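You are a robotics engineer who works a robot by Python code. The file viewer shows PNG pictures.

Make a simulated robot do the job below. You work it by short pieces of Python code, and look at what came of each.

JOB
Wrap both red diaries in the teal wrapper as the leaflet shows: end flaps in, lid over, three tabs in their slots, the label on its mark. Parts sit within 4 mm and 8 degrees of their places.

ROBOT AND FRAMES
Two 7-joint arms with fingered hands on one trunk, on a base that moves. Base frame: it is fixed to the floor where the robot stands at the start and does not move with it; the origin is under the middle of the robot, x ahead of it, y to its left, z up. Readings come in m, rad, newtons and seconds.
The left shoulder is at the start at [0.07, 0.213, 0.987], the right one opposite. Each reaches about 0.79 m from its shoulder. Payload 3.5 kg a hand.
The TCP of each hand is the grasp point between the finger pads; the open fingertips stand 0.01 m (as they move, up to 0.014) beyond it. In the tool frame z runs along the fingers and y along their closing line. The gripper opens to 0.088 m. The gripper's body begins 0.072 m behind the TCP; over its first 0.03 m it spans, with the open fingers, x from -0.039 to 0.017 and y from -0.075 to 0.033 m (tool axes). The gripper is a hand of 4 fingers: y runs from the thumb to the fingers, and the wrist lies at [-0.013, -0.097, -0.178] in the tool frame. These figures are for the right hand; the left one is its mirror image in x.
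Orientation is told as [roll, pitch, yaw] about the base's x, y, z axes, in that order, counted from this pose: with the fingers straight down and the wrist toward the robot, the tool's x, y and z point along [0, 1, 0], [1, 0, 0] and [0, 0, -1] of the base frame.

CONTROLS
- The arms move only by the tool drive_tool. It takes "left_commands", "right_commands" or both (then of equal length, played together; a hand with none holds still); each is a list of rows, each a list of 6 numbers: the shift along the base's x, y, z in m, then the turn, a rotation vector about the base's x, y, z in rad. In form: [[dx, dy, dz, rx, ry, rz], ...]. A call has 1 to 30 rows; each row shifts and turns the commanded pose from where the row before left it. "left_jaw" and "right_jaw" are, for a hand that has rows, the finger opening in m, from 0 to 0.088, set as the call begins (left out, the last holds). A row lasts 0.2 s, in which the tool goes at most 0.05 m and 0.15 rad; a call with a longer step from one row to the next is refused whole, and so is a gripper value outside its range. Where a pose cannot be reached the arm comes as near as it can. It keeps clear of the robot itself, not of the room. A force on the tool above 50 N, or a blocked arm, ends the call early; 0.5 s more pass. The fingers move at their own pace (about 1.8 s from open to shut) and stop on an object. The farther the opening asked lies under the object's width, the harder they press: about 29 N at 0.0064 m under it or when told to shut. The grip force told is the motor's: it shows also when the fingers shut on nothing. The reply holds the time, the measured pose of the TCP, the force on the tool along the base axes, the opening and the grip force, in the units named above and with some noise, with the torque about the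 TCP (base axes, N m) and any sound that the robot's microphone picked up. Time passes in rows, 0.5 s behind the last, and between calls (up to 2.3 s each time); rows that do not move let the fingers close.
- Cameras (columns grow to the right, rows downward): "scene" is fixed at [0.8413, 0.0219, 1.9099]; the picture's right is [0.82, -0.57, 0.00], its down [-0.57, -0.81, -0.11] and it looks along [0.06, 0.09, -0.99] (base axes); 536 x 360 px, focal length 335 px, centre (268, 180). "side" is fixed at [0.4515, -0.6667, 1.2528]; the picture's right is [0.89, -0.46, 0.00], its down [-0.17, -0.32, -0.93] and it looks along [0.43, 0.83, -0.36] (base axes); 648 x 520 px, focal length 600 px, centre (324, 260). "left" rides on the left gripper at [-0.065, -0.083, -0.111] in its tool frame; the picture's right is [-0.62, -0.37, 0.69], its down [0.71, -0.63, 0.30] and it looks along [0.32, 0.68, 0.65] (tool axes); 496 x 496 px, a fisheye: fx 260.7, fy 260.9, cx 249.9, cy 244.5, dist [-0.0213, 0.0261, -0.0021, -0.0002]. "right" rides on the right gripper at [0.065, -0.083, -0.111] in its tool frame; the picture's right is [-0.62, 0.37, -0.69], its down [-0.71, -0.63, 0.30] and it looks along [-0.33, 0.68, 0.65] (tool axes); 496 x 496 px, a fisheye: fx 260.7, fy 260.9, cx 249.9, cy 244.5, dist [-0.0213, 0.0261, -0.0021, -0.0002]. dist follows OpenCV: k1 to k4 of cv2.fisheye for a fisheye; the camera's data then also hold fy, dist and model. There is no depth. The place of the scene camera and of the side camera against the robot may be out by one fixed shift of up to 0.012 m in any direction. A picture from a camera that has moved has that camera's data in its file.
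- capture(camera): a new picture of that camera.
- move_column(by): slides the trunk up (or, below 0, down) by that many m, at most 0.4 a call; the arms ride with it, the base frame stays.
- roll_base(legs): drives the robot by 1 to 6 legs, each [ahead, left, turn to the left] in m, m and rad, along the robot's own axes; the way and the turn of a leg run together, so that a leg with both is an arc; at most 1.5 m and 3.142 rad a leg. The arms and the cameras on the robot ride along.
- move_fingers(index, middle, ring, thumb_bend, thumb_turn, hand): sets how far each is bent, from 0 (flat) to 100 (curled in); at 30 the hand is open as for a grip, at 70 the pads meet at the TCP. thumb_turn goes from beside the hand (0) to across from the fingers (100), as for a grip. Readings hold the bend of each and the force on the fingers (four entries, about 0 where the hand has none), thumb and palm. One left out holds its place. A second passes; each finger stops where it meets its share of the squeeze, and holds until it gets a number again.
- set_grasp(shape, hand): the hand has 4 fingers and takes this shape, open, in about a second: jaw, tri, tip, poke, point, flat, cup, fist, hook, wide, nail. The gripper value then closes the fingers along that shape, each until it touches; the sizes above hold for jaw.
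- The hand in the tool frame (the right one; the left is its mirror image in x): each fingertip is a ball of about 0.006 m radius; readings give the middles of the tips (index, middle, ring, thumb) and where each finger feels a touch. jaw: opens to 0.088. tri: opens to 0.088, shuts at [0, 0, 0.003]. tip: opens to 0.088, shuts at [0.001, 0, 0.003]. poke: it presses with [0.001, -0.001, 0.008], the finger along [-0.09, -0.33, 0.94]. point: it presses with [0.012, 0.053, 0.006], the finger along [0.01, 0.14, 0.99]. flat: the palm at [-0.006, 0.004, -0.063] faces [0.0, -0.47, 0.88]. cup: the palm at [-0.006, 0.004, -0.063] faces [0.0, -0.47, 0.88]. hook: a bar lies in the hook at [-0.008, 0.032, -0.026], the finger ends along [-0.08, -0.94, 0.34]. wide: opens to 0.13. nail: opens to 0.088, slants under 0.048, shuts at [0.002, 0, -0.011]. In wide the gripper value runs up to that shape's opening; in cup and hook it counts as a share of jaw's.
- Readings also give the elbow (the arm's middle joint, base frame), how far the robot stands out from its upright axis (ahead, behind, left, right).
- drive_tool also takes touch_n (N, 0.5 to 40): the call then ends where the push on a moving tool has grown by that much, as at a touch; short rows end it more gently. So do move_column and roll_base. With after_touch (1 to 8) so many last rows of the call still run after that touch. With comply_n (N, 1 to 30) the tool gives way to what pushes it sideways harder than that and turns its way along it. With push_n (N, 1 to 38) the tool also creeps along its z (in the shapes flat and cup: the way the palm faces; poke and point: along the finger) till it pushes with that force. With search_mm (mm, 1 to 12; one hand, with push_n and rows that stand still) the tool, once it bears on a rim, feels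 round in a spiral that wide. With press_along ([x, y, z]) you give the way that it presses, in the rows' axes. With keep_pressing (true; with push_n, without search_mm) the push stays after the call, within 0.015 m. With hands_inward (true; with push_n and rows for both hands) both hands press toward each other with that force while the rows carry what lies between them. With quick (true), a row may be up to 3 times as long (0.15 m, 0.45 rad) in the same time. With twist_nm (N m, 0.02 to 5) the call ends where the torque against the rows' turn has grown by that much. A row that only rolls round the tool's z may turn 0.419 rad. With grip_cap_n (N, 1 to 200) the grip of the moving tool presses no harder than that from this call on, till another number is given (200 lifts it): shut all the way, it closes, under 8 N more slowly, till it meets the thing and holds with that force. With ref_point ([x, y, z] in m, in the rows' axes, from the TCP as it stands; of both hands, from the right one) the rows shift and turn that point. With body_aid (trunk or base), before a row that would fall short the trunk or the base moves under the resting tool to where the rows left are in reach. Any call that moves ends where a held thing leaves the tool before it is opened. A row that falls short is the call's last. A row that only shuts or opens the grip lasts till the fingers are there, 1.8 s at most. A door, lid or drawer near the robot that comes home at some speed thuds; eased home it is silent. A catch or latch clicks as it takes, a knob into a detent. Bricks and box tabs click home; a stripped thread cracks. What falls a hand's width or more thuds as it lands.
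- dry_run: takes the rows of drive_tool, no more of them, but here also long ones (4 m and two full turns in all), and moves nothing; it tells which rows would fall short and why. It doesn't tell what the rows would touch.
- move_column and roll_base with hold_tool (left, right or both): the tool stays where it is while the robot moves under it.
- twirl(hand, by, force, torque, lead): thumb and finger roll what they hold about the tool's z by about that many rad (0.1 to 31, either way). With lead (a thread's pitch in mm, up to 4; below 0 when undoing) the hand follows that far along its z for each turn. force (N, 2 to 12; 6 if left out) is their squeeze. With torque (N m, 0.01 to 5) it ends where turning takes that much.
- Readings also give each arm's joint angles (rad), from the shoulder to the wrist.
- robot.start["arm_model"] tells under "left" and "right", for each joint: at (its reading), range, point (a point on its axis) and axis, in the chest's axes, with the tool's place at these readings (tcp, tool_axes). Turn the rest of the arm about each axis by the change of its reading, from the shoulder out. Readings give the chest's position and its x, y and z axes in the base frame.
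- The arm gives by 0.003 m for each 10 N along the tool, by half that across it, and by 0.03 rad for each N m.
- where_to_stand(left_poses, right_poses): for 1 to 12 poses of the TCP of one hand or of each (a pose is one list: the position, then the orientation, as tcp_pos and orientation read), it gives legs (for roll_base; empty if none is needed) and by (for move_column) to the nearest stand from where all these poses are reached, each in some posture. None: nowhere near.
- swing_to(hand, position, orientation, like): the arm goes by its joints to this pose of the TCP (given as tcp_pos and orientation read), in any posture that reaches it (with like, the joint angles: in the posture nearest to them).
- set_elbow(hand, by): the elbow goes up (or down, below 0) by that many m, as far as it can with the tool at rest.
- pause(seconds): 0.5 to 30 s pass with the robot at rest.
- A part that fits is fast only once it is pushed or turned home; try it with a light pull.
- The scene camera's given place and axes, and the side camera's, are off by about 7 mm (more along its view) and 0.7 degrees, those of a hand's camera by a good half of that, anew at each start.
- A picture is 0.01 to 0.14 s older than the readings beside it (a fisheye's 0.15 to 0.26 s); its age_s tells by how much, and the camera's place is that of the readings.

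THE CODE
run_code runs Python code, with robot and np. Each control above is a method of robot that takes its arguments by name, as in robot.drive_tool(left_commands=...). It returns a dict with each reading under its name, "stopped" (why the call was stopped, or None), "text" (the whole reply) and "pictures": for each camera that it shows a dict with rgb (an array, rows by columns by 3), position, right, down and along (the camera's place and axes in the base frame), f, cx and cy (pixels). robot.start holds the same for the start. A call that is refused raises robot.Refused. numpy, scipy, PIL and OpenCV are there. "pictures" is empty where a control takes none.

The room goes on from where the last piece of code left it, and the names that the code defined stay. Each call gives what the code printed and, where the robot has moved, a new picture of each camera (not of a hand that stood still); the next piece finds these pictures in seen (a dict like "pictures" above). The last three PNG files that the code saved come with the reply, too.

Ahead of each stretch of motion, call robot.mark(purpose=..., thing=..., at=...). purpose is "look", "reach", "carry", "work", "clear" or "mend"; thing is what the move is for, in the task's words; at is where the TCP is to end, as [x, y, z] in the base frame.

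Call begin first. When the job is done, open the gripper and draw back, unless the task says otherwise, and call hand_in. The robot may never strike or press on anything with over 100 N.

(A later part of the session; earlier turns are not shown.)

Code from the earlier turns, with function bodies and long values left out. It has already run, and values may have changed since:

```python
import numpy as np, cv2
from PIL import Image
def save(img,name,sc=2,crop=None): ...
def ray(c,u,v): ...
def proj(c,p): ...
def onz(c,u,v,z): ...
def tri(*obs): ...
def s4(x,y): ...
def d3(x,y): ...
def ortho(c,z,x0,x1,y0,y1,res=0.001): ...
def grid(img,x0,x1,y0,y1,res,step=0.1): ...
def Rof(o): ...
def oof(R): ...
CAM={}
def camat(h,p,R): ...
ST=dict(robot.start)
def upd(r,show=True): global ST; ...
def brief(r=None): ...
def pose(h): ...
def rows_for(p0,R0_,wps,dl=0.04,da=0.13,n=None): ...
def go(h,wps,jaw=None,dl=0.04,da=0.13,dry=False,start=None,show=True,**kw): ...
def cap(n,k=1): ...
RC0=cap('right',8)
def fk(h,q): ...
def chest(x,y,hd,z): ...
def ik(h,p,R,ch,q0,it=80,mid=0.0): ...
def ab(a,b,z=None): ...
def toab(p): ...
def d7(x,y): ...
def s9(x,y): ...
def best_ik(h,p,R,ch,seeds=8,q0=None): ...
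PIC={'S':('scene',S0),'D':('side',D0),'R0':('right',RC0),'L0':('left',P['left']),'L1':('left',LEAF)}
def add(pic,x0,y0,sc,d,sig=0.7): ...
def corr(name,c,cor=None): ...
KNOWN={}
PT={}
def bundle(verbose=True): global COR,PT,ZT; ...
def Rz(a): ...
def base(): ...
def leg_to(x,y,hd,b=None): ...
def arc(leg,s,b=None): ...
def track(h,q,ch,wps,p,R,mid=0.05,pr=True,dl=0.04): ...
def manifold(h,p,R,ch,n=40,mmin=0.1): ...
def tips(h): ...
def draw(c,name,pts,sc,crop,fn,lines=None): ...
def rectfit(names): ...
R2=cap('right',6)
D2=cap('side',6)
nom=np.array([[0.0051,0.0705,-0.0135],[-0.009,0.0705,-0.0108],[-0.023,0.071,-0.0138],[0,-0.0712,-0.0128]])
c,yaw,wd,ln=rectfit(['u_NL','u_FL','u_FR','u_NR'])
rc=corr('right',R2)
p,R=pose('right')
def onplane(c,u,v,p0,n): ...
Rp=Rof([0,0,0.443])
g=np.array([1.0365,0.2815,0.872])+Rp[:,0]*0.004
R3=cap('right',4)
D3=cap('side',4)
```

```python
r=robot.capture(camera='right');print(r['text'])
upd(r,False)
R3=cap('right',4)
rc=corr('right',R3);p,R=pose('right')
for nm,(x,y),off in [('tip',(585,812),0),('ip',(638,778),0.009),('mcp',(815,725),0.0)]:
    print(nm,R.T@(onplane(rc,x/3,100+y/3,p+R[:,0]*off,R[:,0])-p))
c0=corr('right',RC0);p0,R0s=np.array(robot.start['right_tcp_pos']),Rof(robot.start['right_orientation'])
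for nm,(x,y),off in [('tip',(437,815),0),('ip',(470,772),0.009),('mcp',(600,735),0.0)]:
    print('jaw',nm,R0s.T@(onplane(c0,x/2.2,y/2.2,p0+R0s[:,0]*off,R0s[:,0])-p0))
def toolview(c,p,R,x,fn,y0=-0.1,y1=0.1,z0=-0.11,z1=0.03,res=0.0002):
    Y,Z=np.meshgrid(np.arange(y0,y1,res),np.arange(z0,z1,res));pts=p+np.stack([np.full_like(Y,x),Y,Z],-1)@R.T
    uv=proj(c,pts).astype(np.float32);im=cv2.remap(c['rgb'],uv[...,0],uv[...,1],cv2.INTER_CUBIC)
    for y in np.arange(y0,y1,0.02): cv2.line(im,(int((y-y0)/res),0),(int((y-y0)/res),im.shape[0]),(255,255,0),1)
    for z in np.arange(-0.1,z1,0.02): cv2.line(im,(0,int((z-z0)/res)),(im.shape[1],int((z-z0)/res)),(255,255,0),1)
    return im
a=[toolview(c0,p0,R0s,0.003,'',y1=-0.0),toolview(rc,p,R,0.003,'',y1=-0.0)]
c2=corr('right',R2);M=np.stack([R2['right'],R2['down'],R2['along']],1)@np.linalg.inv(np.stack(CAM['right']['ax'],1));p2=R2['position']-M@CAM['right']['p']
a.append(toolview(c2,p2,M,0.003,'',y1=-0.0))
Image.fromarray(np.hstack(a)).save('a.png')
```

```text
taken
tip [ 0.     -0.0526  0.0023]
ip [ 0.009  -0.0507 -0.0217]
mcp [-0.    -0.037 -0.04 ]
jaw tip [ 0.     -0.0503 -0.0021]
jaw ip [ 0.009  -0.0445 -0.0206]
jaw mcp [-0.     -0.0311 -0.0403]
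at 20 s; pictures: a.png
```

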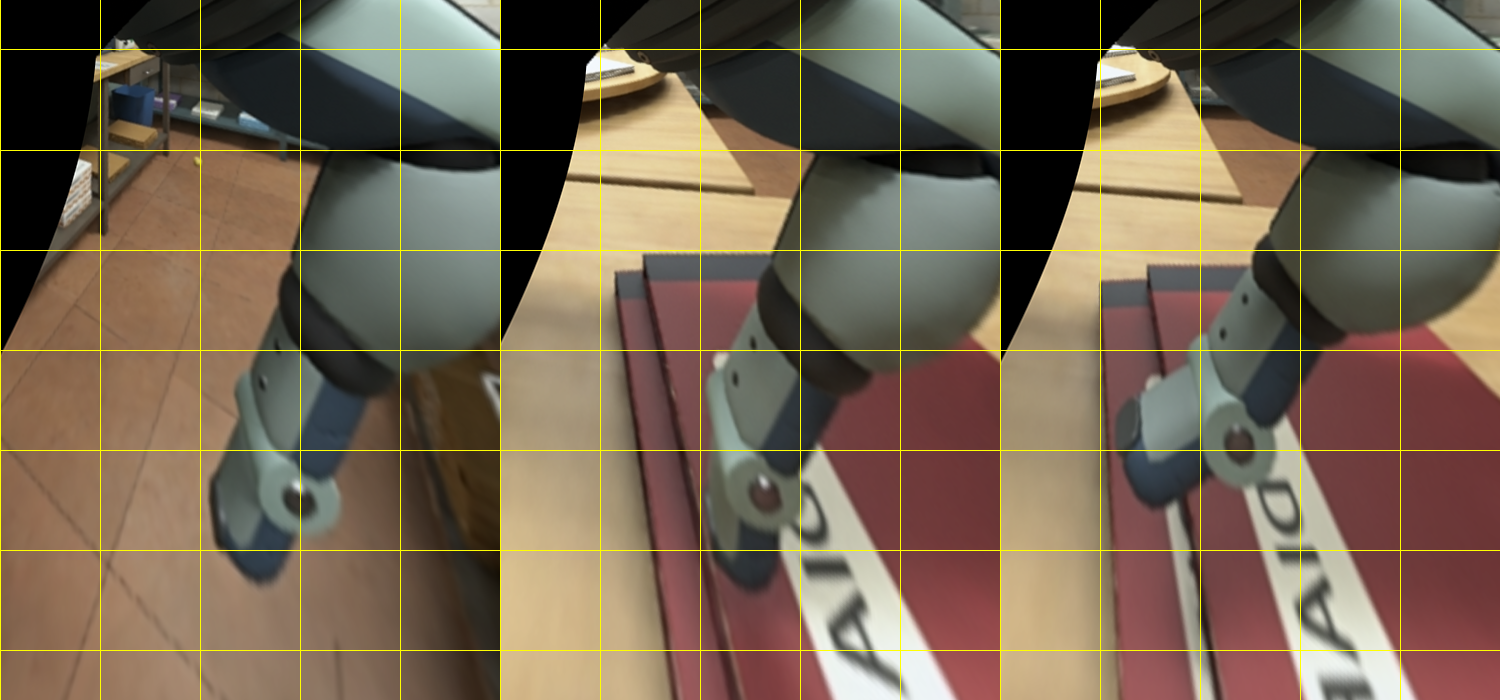

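```python
def toolpose(h,c):
    M=np.stack([c['right'],c['down'],c['along']],1)@np.linalg.inv(np.stack(CAM[h]['ax'],1));return c['position']-M@CAM[h]['p'],M
a=[toolview(corr('right',c),*toolpose('right',c),0.011,'',y0=0.0,y1=0.1) for c in [RC0,R3,R2]]
Image.fromarray(np.hstack(a)).save('a.png')
print(ST['right_bend'],ST['right_fingertips'])
rc=corr('right',R3)
for k,(x,y),z in [('NL',(158,470),0.885),('FL',(557,151),0.885),('NR',(829,990),0.885),('lNL',(148,533),0.8725),('lNR',(780,1035),0.8725)]: print(k,onz(rc,x/3-.5,100+y/3-.5,z))
print([PT[n] for n in ['u_NL','u_FL','u_NR','l_NL','l_NR']])
```

```text
[29.0, 28.0, 27.0, 18.0, 97.0] [[0.0048, 0.0533, -0.0001], [-0.0087, 0.0535, 0.0013], [-0.0228, 0.0539, -0.0023], [-0.0001, -0.0532, -0.0011]]
NL [0.9384 0.3284 0.885 ]
FL [1.0414 0.3764 0.885 ]
NR [1.0098 0.1753 0.885 ]
lNL [0.9348 0.3223 0.8725]
lNR [0.9995 0.1658 0.8725]
[array([0.9487, 0.332 , 0.884 ]), array([1.0532, 0.3829, 0.883 ]), array([1.0216, 0.1803, 0.8852]), array([0.9363, 0.322 , 0.8721]), array([1.0009, 0.1665, 0.8722])]
at 20 s; pictures: a.png
```

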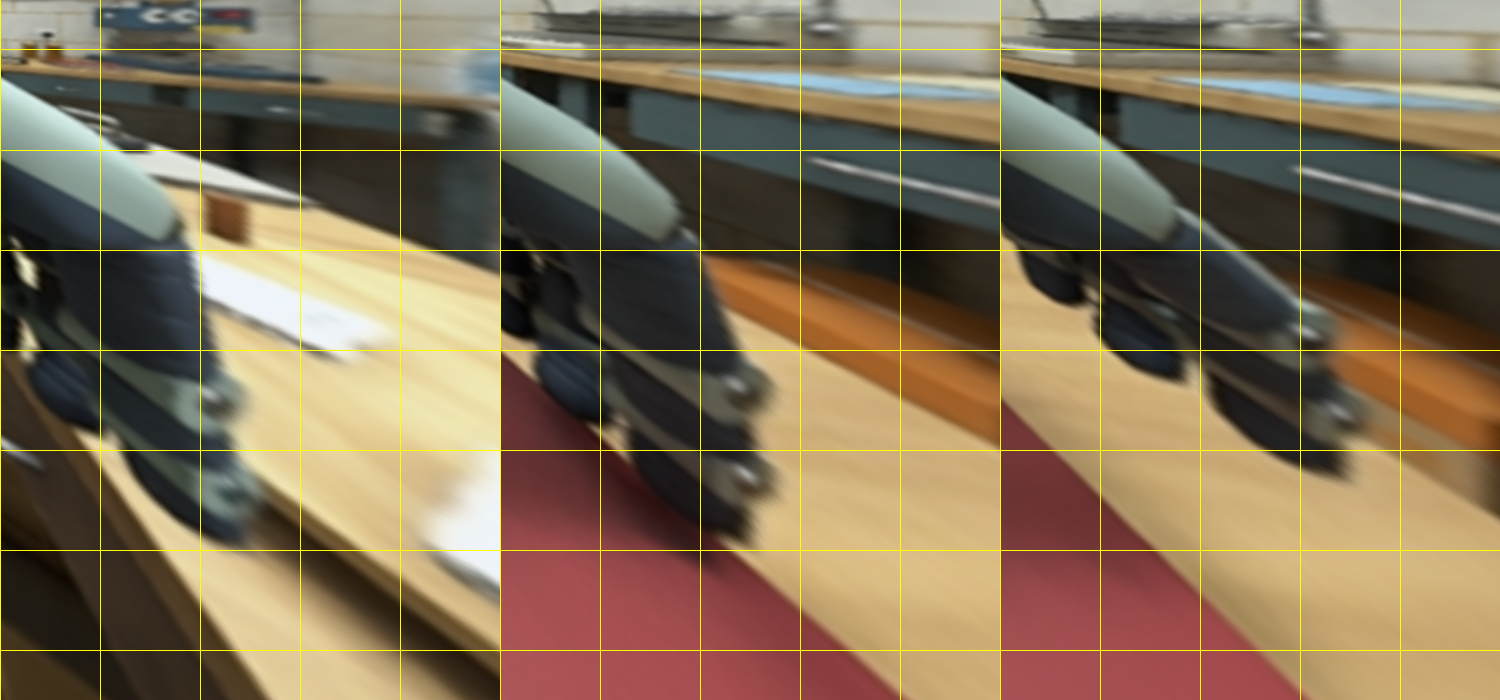

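```python
robot.mark(purpose='mend',thing='upper red diary, new grip',at=[1.018,0.276,0.873])
c=np.array([1.0266,0.2759,0]);yaw=0.436;dr=np.array([np.cos(yaw),np.sin(yaw),0]);Rp=Rof([0,0.08,yaw]);lf=Rp[:,0]
g=c+lf*0.004
p,R=pose('right')
go('right',[(g-dr*0.0035+[0,0,0.896],Rp,2),(g-dr*0.0035+[0,0,0.892],Rp,2),(g-dr*0.0035+[0,0,0.873],Rp,3),(g-dr*0.0085+[0,0,0.873],Rp,1)],jaw=0.13)
print(ST['right_fingertips'],tips('right'))
upd(robot.drive_tool(right_commands=[[0]*6],right_jaw=0.09,grip_cap_n=20))
print(ST.get('right_touch'),ST['right_fingertips'],tips('right'))
R3=cap('right',4);D3=cap('side',4)
draw(R3,'right',tips('right'),3,(0,100,400,496),'a.png')
draw(D3,'side',tips('right'),8,(290,160,440,280),'b.png')
```

```text
t 21.6 stopped: None
  L [-0.1846  0.2223  1.2414] [ 0.004 -0.265  1.007] F [0.3, -0.1, 0.0] w 0.0875 g 0.1 ff [0.1, 0.0, 0.0, 0.0, 0.0, 0.0]
  R [1.0176 0.2752 0.8732] [0.005 0.079 0.433] F [0.6, 0.9, -0.1] w 0.1296 g 0.2 ff [0.7, 0.0, 0.0, 0.1, 0.0, 0.1]
   ["right joints allow a turn about the tool's z of: [0.698, -0.524]"]
[[0.0058, 0.07, -0.013], [-0.0097, 0.0705, -0.0121], [-0.0245, 0.0719, -0.0137], [0.0005, -0.0713, -0.013]] [[1.0795 0.3101 0.8807]
 [1.0864 0.2962 0.8797]
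 [1.0939 0.2834 0.8811]
 [0.9538 0.2462 0.8918]]
t 23.1 stopped: None
  L [-0.1845  0.2223  1.2414] [ 0.004 -0.265  1.007] F [0.5, -0.8, -0.2] w 0.0875 g 0.1 ff [0.0, 0.0, 0.0, 0.0, 0.1, 0.0]
  R [1.0175 0.2751 0.8733] [0.005 0.079 0.435] F [1.5, 0.2, 1.4] w 0.1186 g 10.0 ff [1.1, 2.2, 0.5, 0.0, 2.1, 0.0]
   ["right joints allow a turn about the tool's z of: [0.698, -0.524]"]
[[0.0062, 0.059, -0.014], [-0.0087, 0.0591, -0.0043], [-0.0228, 0.0574, -0.0111], [-0.0004, -0.0556, -0.0048]] [[0.005, 0.0657, -0.0085], [-0.0086, 0.0643, -0.0049], [-0.022, 0.0631, -0.008], [-0.0002, -0.0621, -0.0054]] [[1.0754 0.3075 0.8766]
 [1.0796 0.2945 0.8731]
 [1.0844 0.2819 0.8762]
 [0.9618 0.249  0.8836]]
at 23 s; pictures: scene, right, side, a.png, b.png
```

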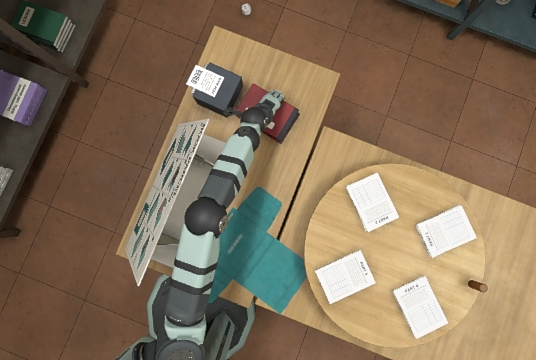

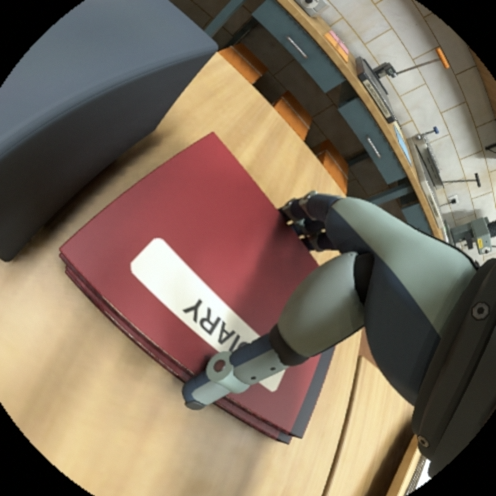

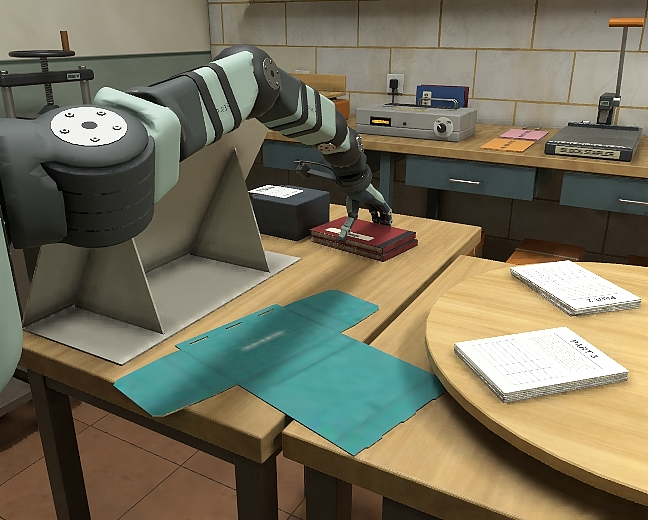

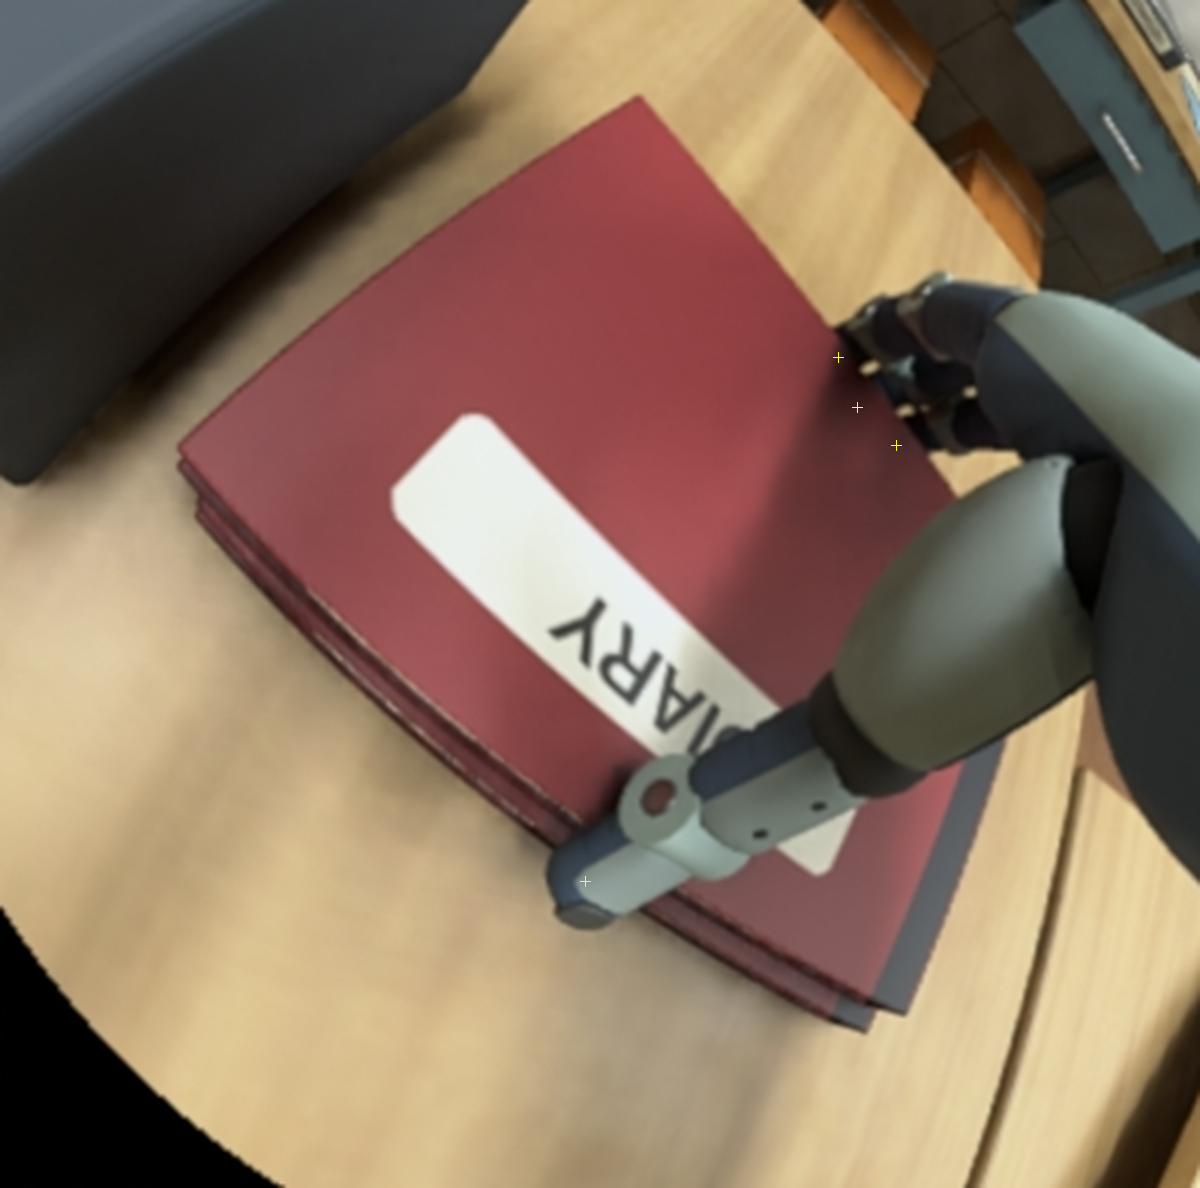

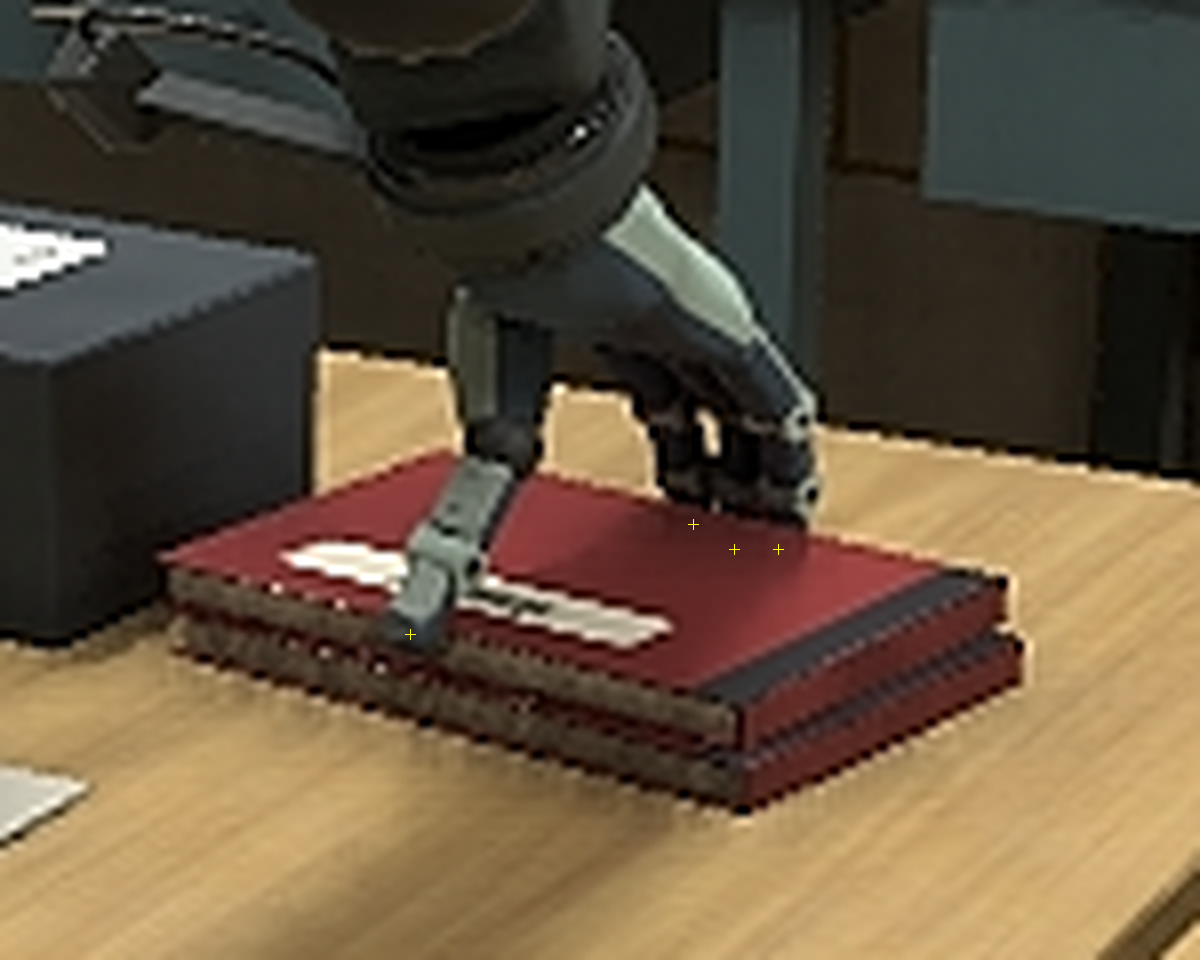

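```python
robot.mark(purpose='carry',thing='upper red diary onto the wrapper base',at=[0.70,0.0,0.865])
def touch(h,r):
    p,R=pose(h);t=r.get(h+'_touch');print('touch',t,'tips',r[h+'_fingertips'],'mean F',r.get(h+'_mean force'))
r=upd(robot.drive_tool(right_commands=[[0,0,0.002,0,0,0],[0,0,0.003,0,0,0],[0]*6,[0]*6]));touch('right',r)
R3=cap('right',4);D3=cap('side',4)
draw(R3,'right',tips('right'),3,(0,100,400,496),'a.png')
draw(D3,'side',tips('right'),8,(290,160,440,280),'b.png')
Image.fromarray(toolview(corr('right',R3),*toolpose('right',R3),0.003,'')).save('c.png')
```

```text
t 24.4 stopped: None
  L [-0.1849  0.223   1.2412] [ 0.003 -0.267  1.001] F [0.6, -0.1, -0.2] w 0.0875 g 0.0 ff [0.0, 0.1, 0.0, 0.0, 0.0, 0.0]
  R [1.018  0.2763 0.885 ] [0.007 0.087 0.437] F [3.1, 1.1, 8.9] w 0.1065 g 19.4 ff [4.0, 3.6, 0.1, 0.0, 9.8, 0.0]
   ["right joints allow a turn about the tool's z of: [0.698, -0.698]"]
touch [[0.0049, 0.0519, -0.0047], [-0.0097, 0.0531, -0.0002], None, [-0.0036, -0.0539, 0.0042]] tips [[0.005, 0.0555, -0.0027], [-0.0101, 0.0559, -0.0017], [-0.0223, 0.06, -0.0063], [0.0009, -0.0521, -0.0006]] mean F [2.6, 0.92, 5.82]
at 24 s; pictures: scene, right, side, a.png, b.png, c.png
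```

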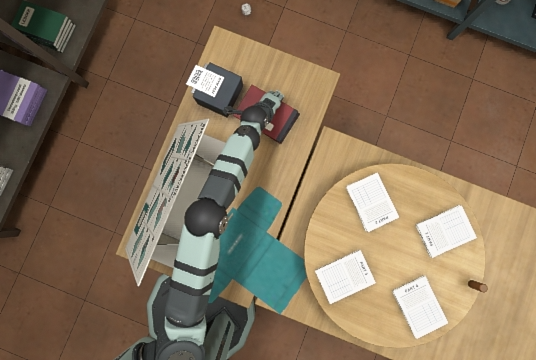

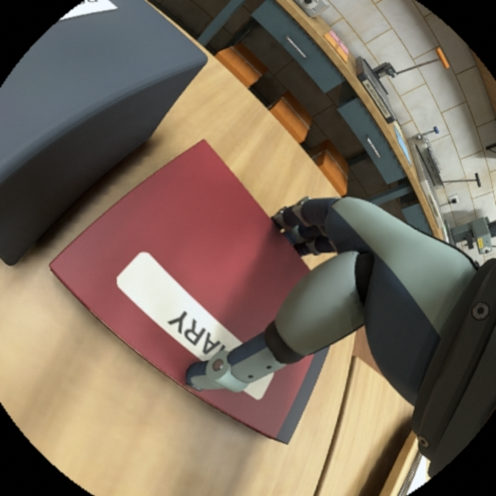

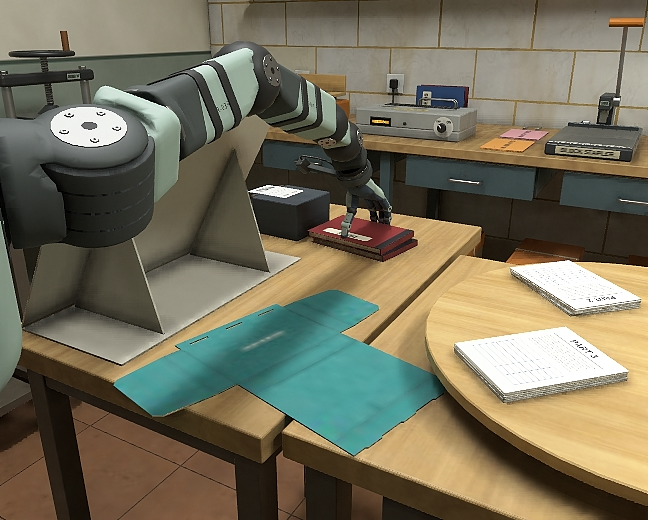

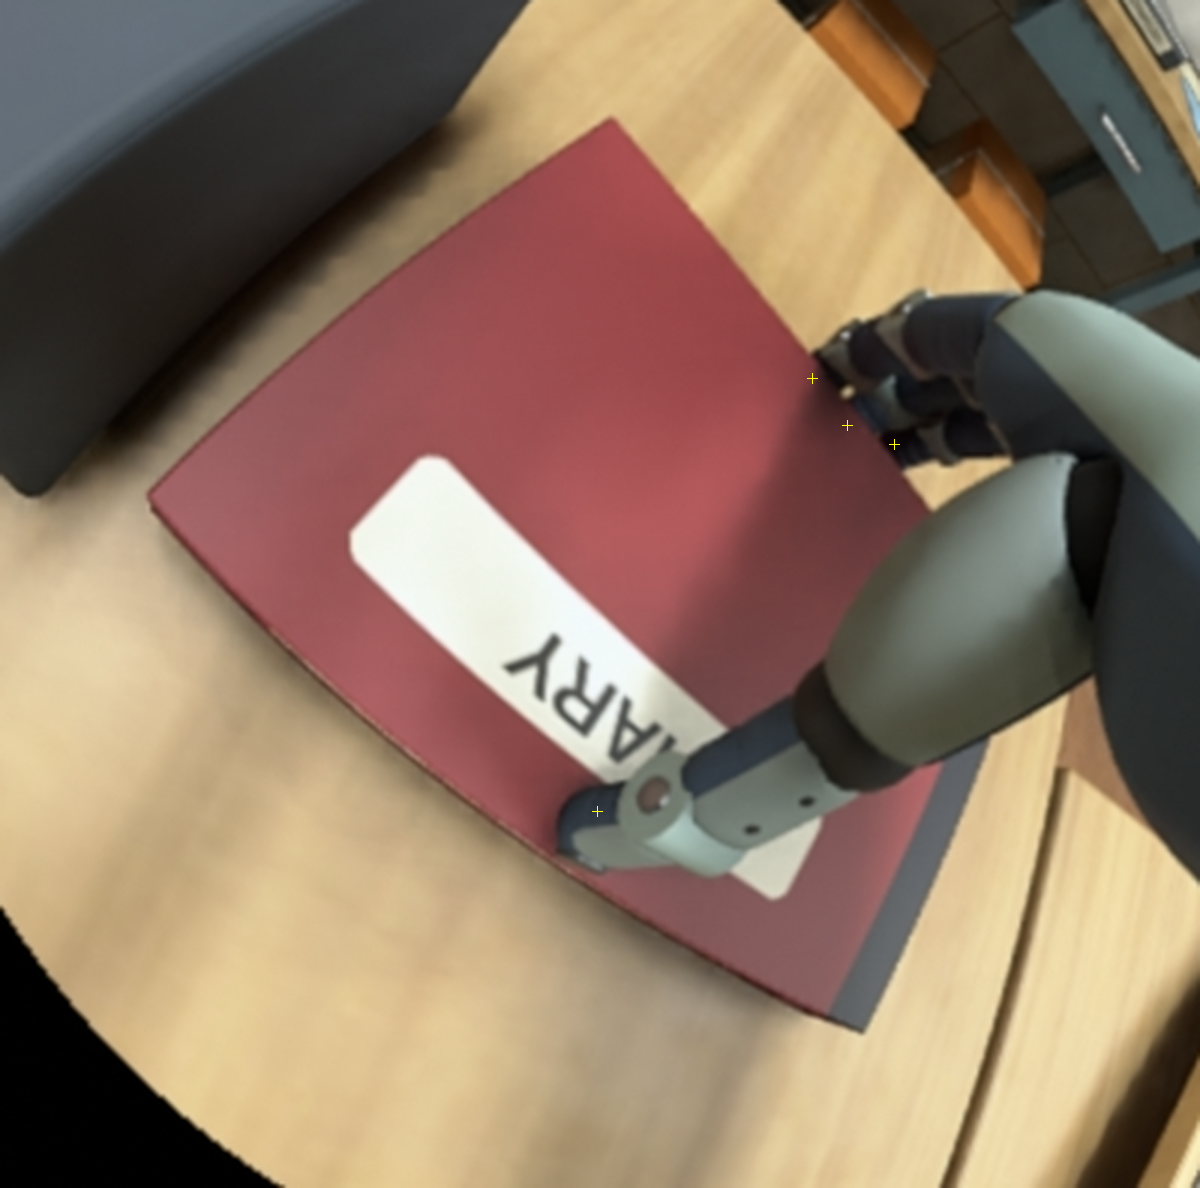

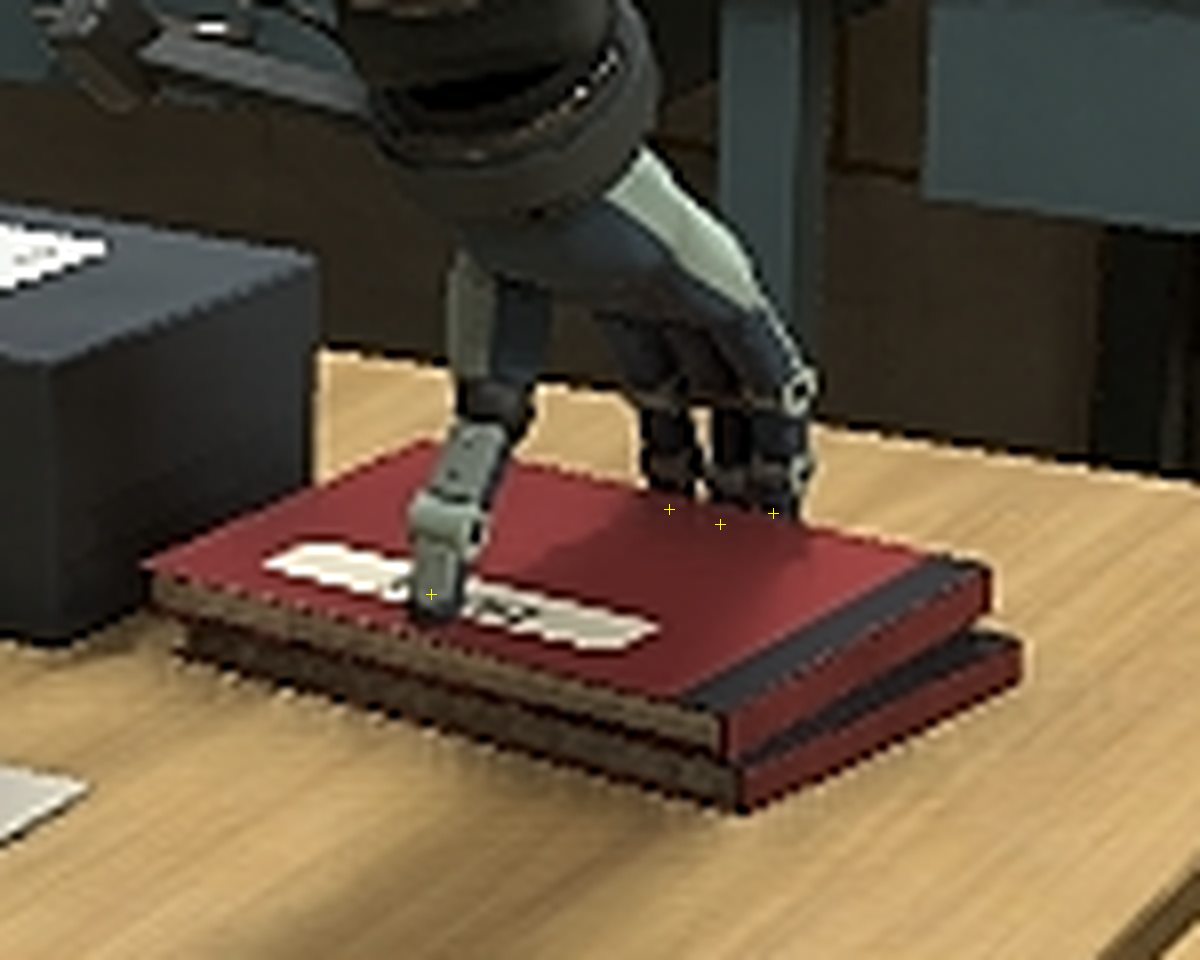

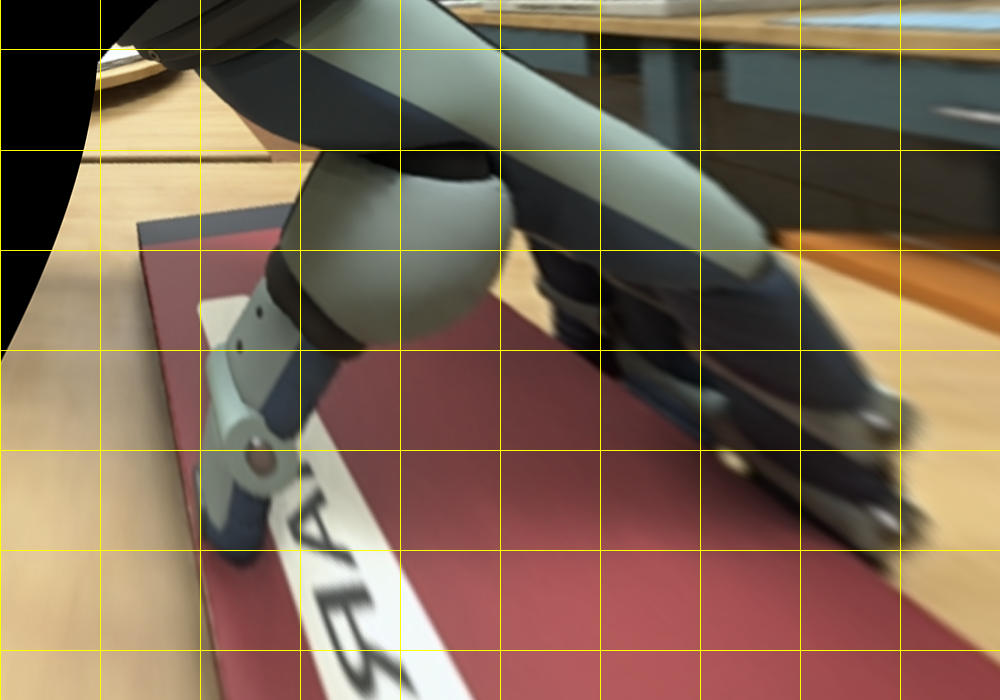

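```python
robot.mark(purpose='mend',thing='upper red diary, new grip',at=[1.008,0.271,0.873])
r=upd(robot.drive_tool(right_commands=[[0,0,0,0,0,0]]*2,right_jaw=0.13));touch('right',r);print(tips('right'))
R3=cap('right',4);D3=cap('side',4)
draw(R3,'right',tips('right'),3,(0,100,400,496),'a.png')
draw(D3,'side',tips('right'),8,(290,160,440,280),'b.png')
```

```text
t 26.1 stopped: None
  L [-0.1845  0.2233  1.2414] [ 0.001 -0.268  1.005] F [1.2, -1.1, 0.6] w 0.0875 g 0.0 ff [0.1, 0.1, 0.0, 0.0, 0.0, 0.0]
  R [1.0183 0.2767 0.8849] [0.004 0.087 0.435] F [-0.1, -1.1, 0.3] w 0.1288 g 0.1 ff [0.0, 0.0, 0.0, 0.0, 0.1, 0.1]
   ["right joints allow a turn about the tool's z of: [0.524, -0.698]"]
touch None tips [[0.0055, 0.0709, -0.012], [-0.0098, 0.071, -0.0106], [-0.023, 0.0713, -0.0139], [0.0013, -0.0712, -0.0131]] mean F [1.44, 0.64, 2.92]
[[1.081  0.3118 0.8907]
 [1.0874 0.298  0.8893]
 [1.0935 0.2862 0.8925]
 [0.9545 0.2484 0.9041]]
at 26 s; pictures: scene, right, side, a.png, b.png
```

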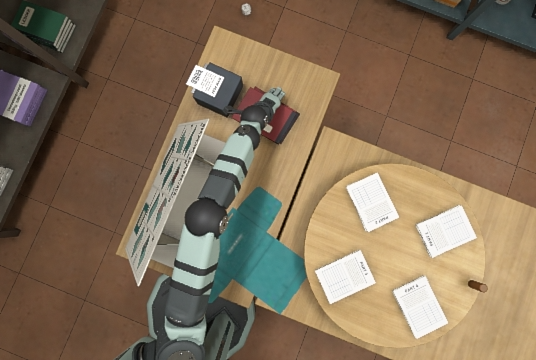

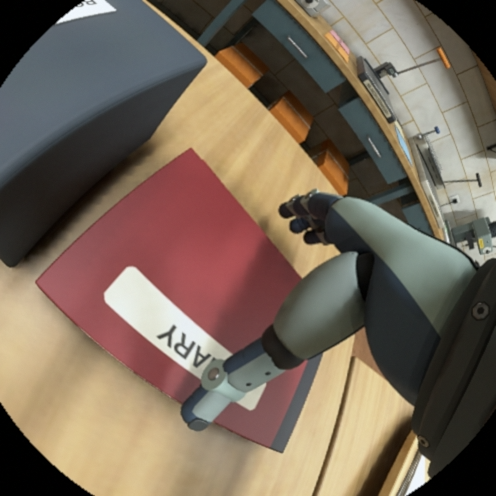

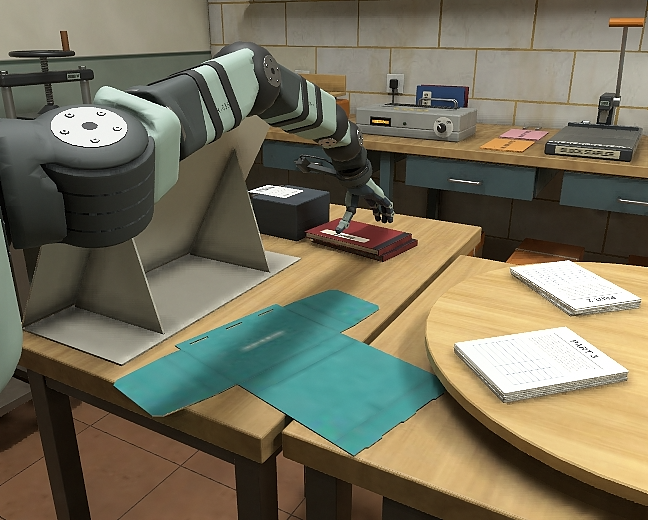

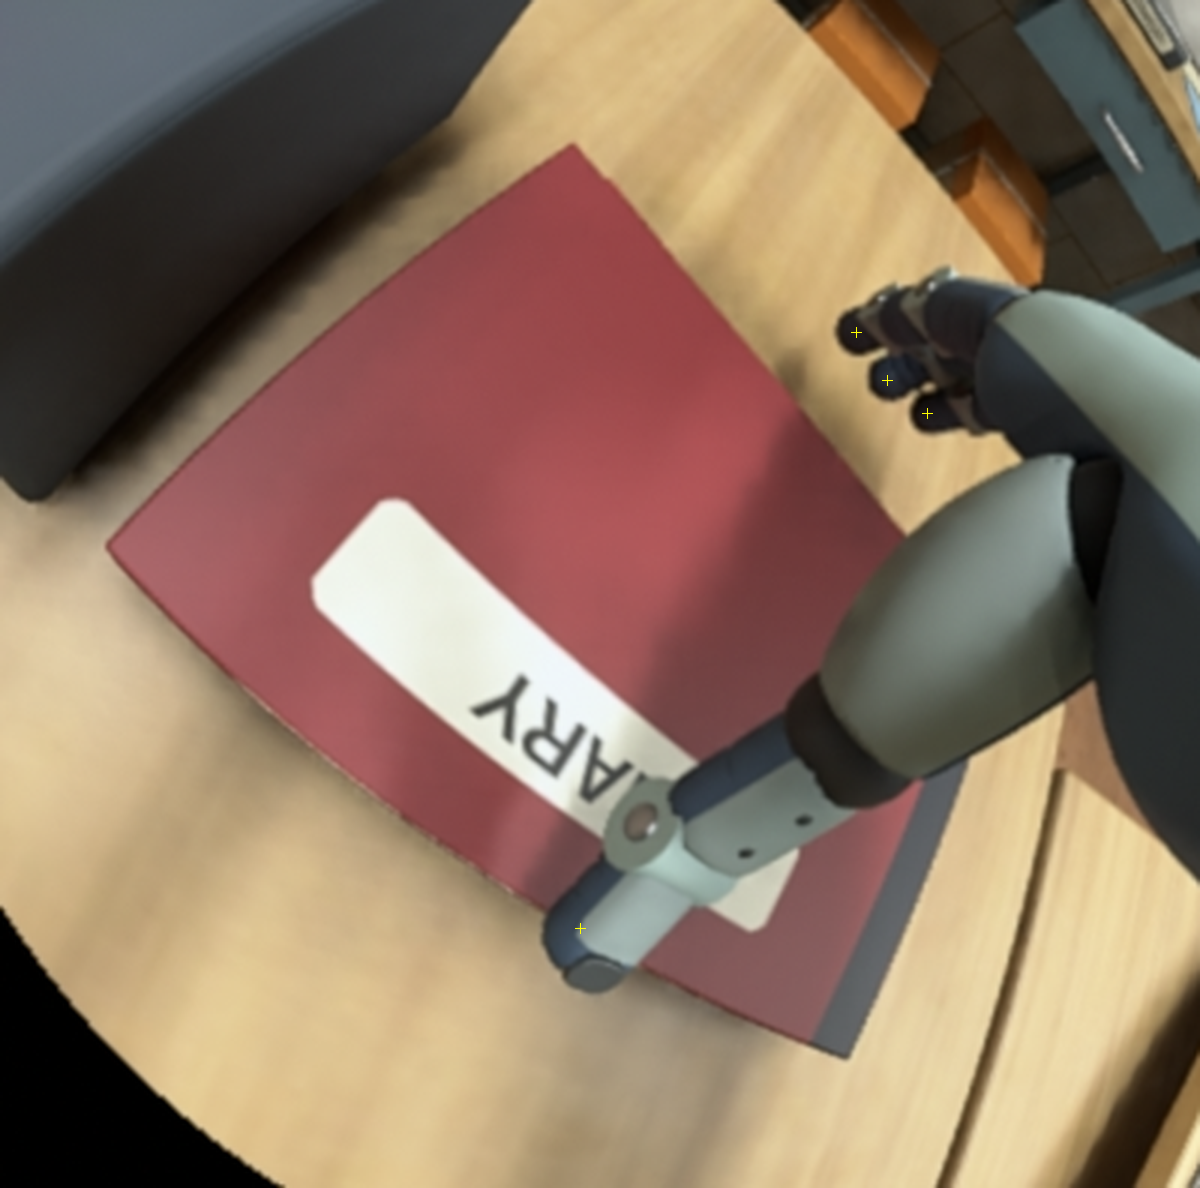

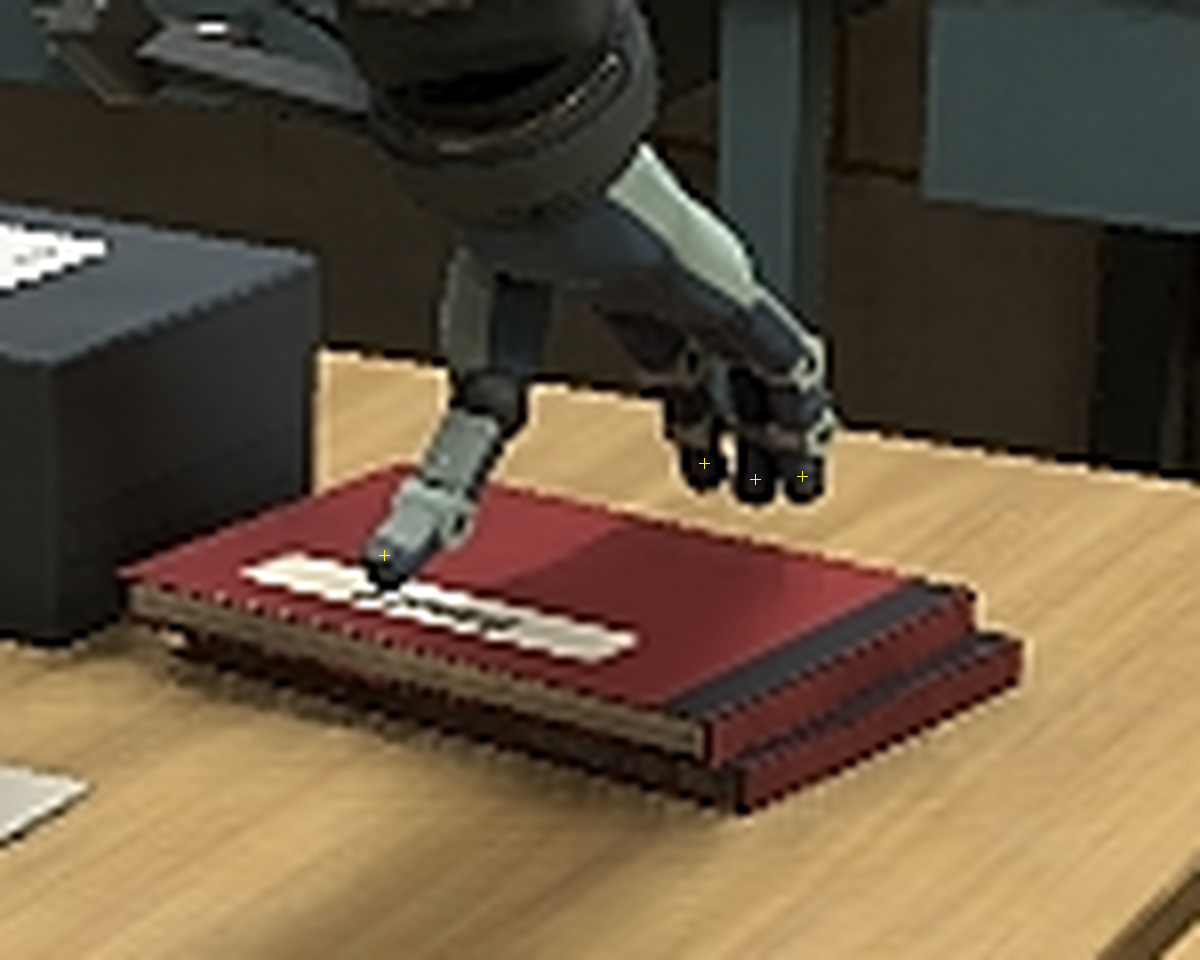

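```python
rc=corr('right',R3)
q={k:onz(rc,x/3-.5,100+y/3-.5,0.8853) for k,(x,y) in {'NL':(105,546),'FL':(573,142),'NR':(849,1058)}.items()};print(q)
c=(q['FL']+q['NR'])/2;e=q['NR']-q['NL'];yaw=np.arctan2(e[1],e[0])+np.pi/2;print(c,yaw,np.linalg.norm(e),np.linalg.norm(q['FL']-q['NL']))
c[2]=0;dr=np.array([np.cos(yaw),np.sin(yaw),0]);Rp=Rof([0,0.055,yaw]);lf=Rp[:,0];g=c+lf*0.004
r=go('right',[(g-dr*0.003+[0,0,0.882],Rp,2),(g-dr*0.004+[0,0,0.8728],Rp,2),(g-dr*0.008+[0,0,0.8728],Rp,2)]);touch('right',r)
r=upd(robot.drive_tool(right_commands=[[0]*6],right_jaw=0.09,grip_cap_n=1));touch('right',r);print(tips('right'))
R3=cap('right',4);D3=cap('side',4)
draw(D3,'side',tips('right'),8,(290,160,440,280),'b.png')
Image.fromarray(toolview(corr('right',R3),*toolpose('right',R3),0.003,'')).save('c.png')
```

```text
{'NL': array([0.921 , 0.3214, 0.8853]), 'FL': array([1.0255, 0.3696, 0.8853]), 'NR': array([0.9928, 0.1661, 0.8853])}
[1.0092 0.2679 0.8853] 0.43350070329246204 0.17108001631129607 0.11508142738730115
t 27.8 stopped: None
  L [-0.1846  0.2233  1.2411] [ 0.002 -0.265  1.004] F [0.5, 0.4, 0.5] w 0.0875 g 0.1 ff [0.0, 0.0, 0.0, 0.0, 0.0, 0.0]
  R [0.9991 0.2684 0.8681] [-0.001  0.046  0.432] F [0.8, 0.8, 3.0] w 0.13 g 0.1 ff [1.3, 2.1, 0.0, 0.2, 0.0, 0.0]
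   ["right joints allow a turn about the tool's z of: [0.873, -0.873]"]
touch [[0.0063, 0.0663, -0.0149], [-0.0088, 0.0741, -0.0084], None, None] tips [[0.0055, 0.0706, -0.0131], [-0.0084, 0.0723, -0.0121], [-0.023, 0.0713, -0.0139], [0.0013, -0.0712, -0.0131]] mean F None
t 29.3 stopped: stopped in row 1 (right hand): the held thing left the tool; the commanded pose is now the measured one
  L [-0.1846  0.2234  1.2412] [ 0.004 -0.265  1.004] F [0.2, -1.0, -0.4] w 0.0875 g 0.1 ff [0.0, 0.1, 0.0, 0.0, 0.0, 0.0]
  R [0.9996 0.2684 0.8697] [-0.003  0.034  0.435] F [1.9, 0.7, 1.4] w 0.1263 g 1.1 ff [0.0, 2.9, 0.0, 0.0, 0.0, 0.0]
   ["right joints allow a turn about the tool's z of: [0.873, -0.873]", 'stopped in row 1 (right hand): the held thing left the tool; the commanded pose is now the measured one']
touch [None, [-0.0085, 0.0728, -0.005], None, None] tips [[0.0047, 0.0674, -0.0103], [-0.009, 0.0701, -0.0088], [-0.0232, 0.0685, -0.0105], [0.0, -0.0675, -0.011]] mean F [2.68, 0.65, 4.55]
[[1.059  0.3012 0.8777]
 [1.0672 0.2899 0.8761]
 [1.0718 0.2764 0.8779]
 [0.9387 0.2402 0.883 ]]
at 32 s; pictures: scene, right, side, b.png, c.png
```

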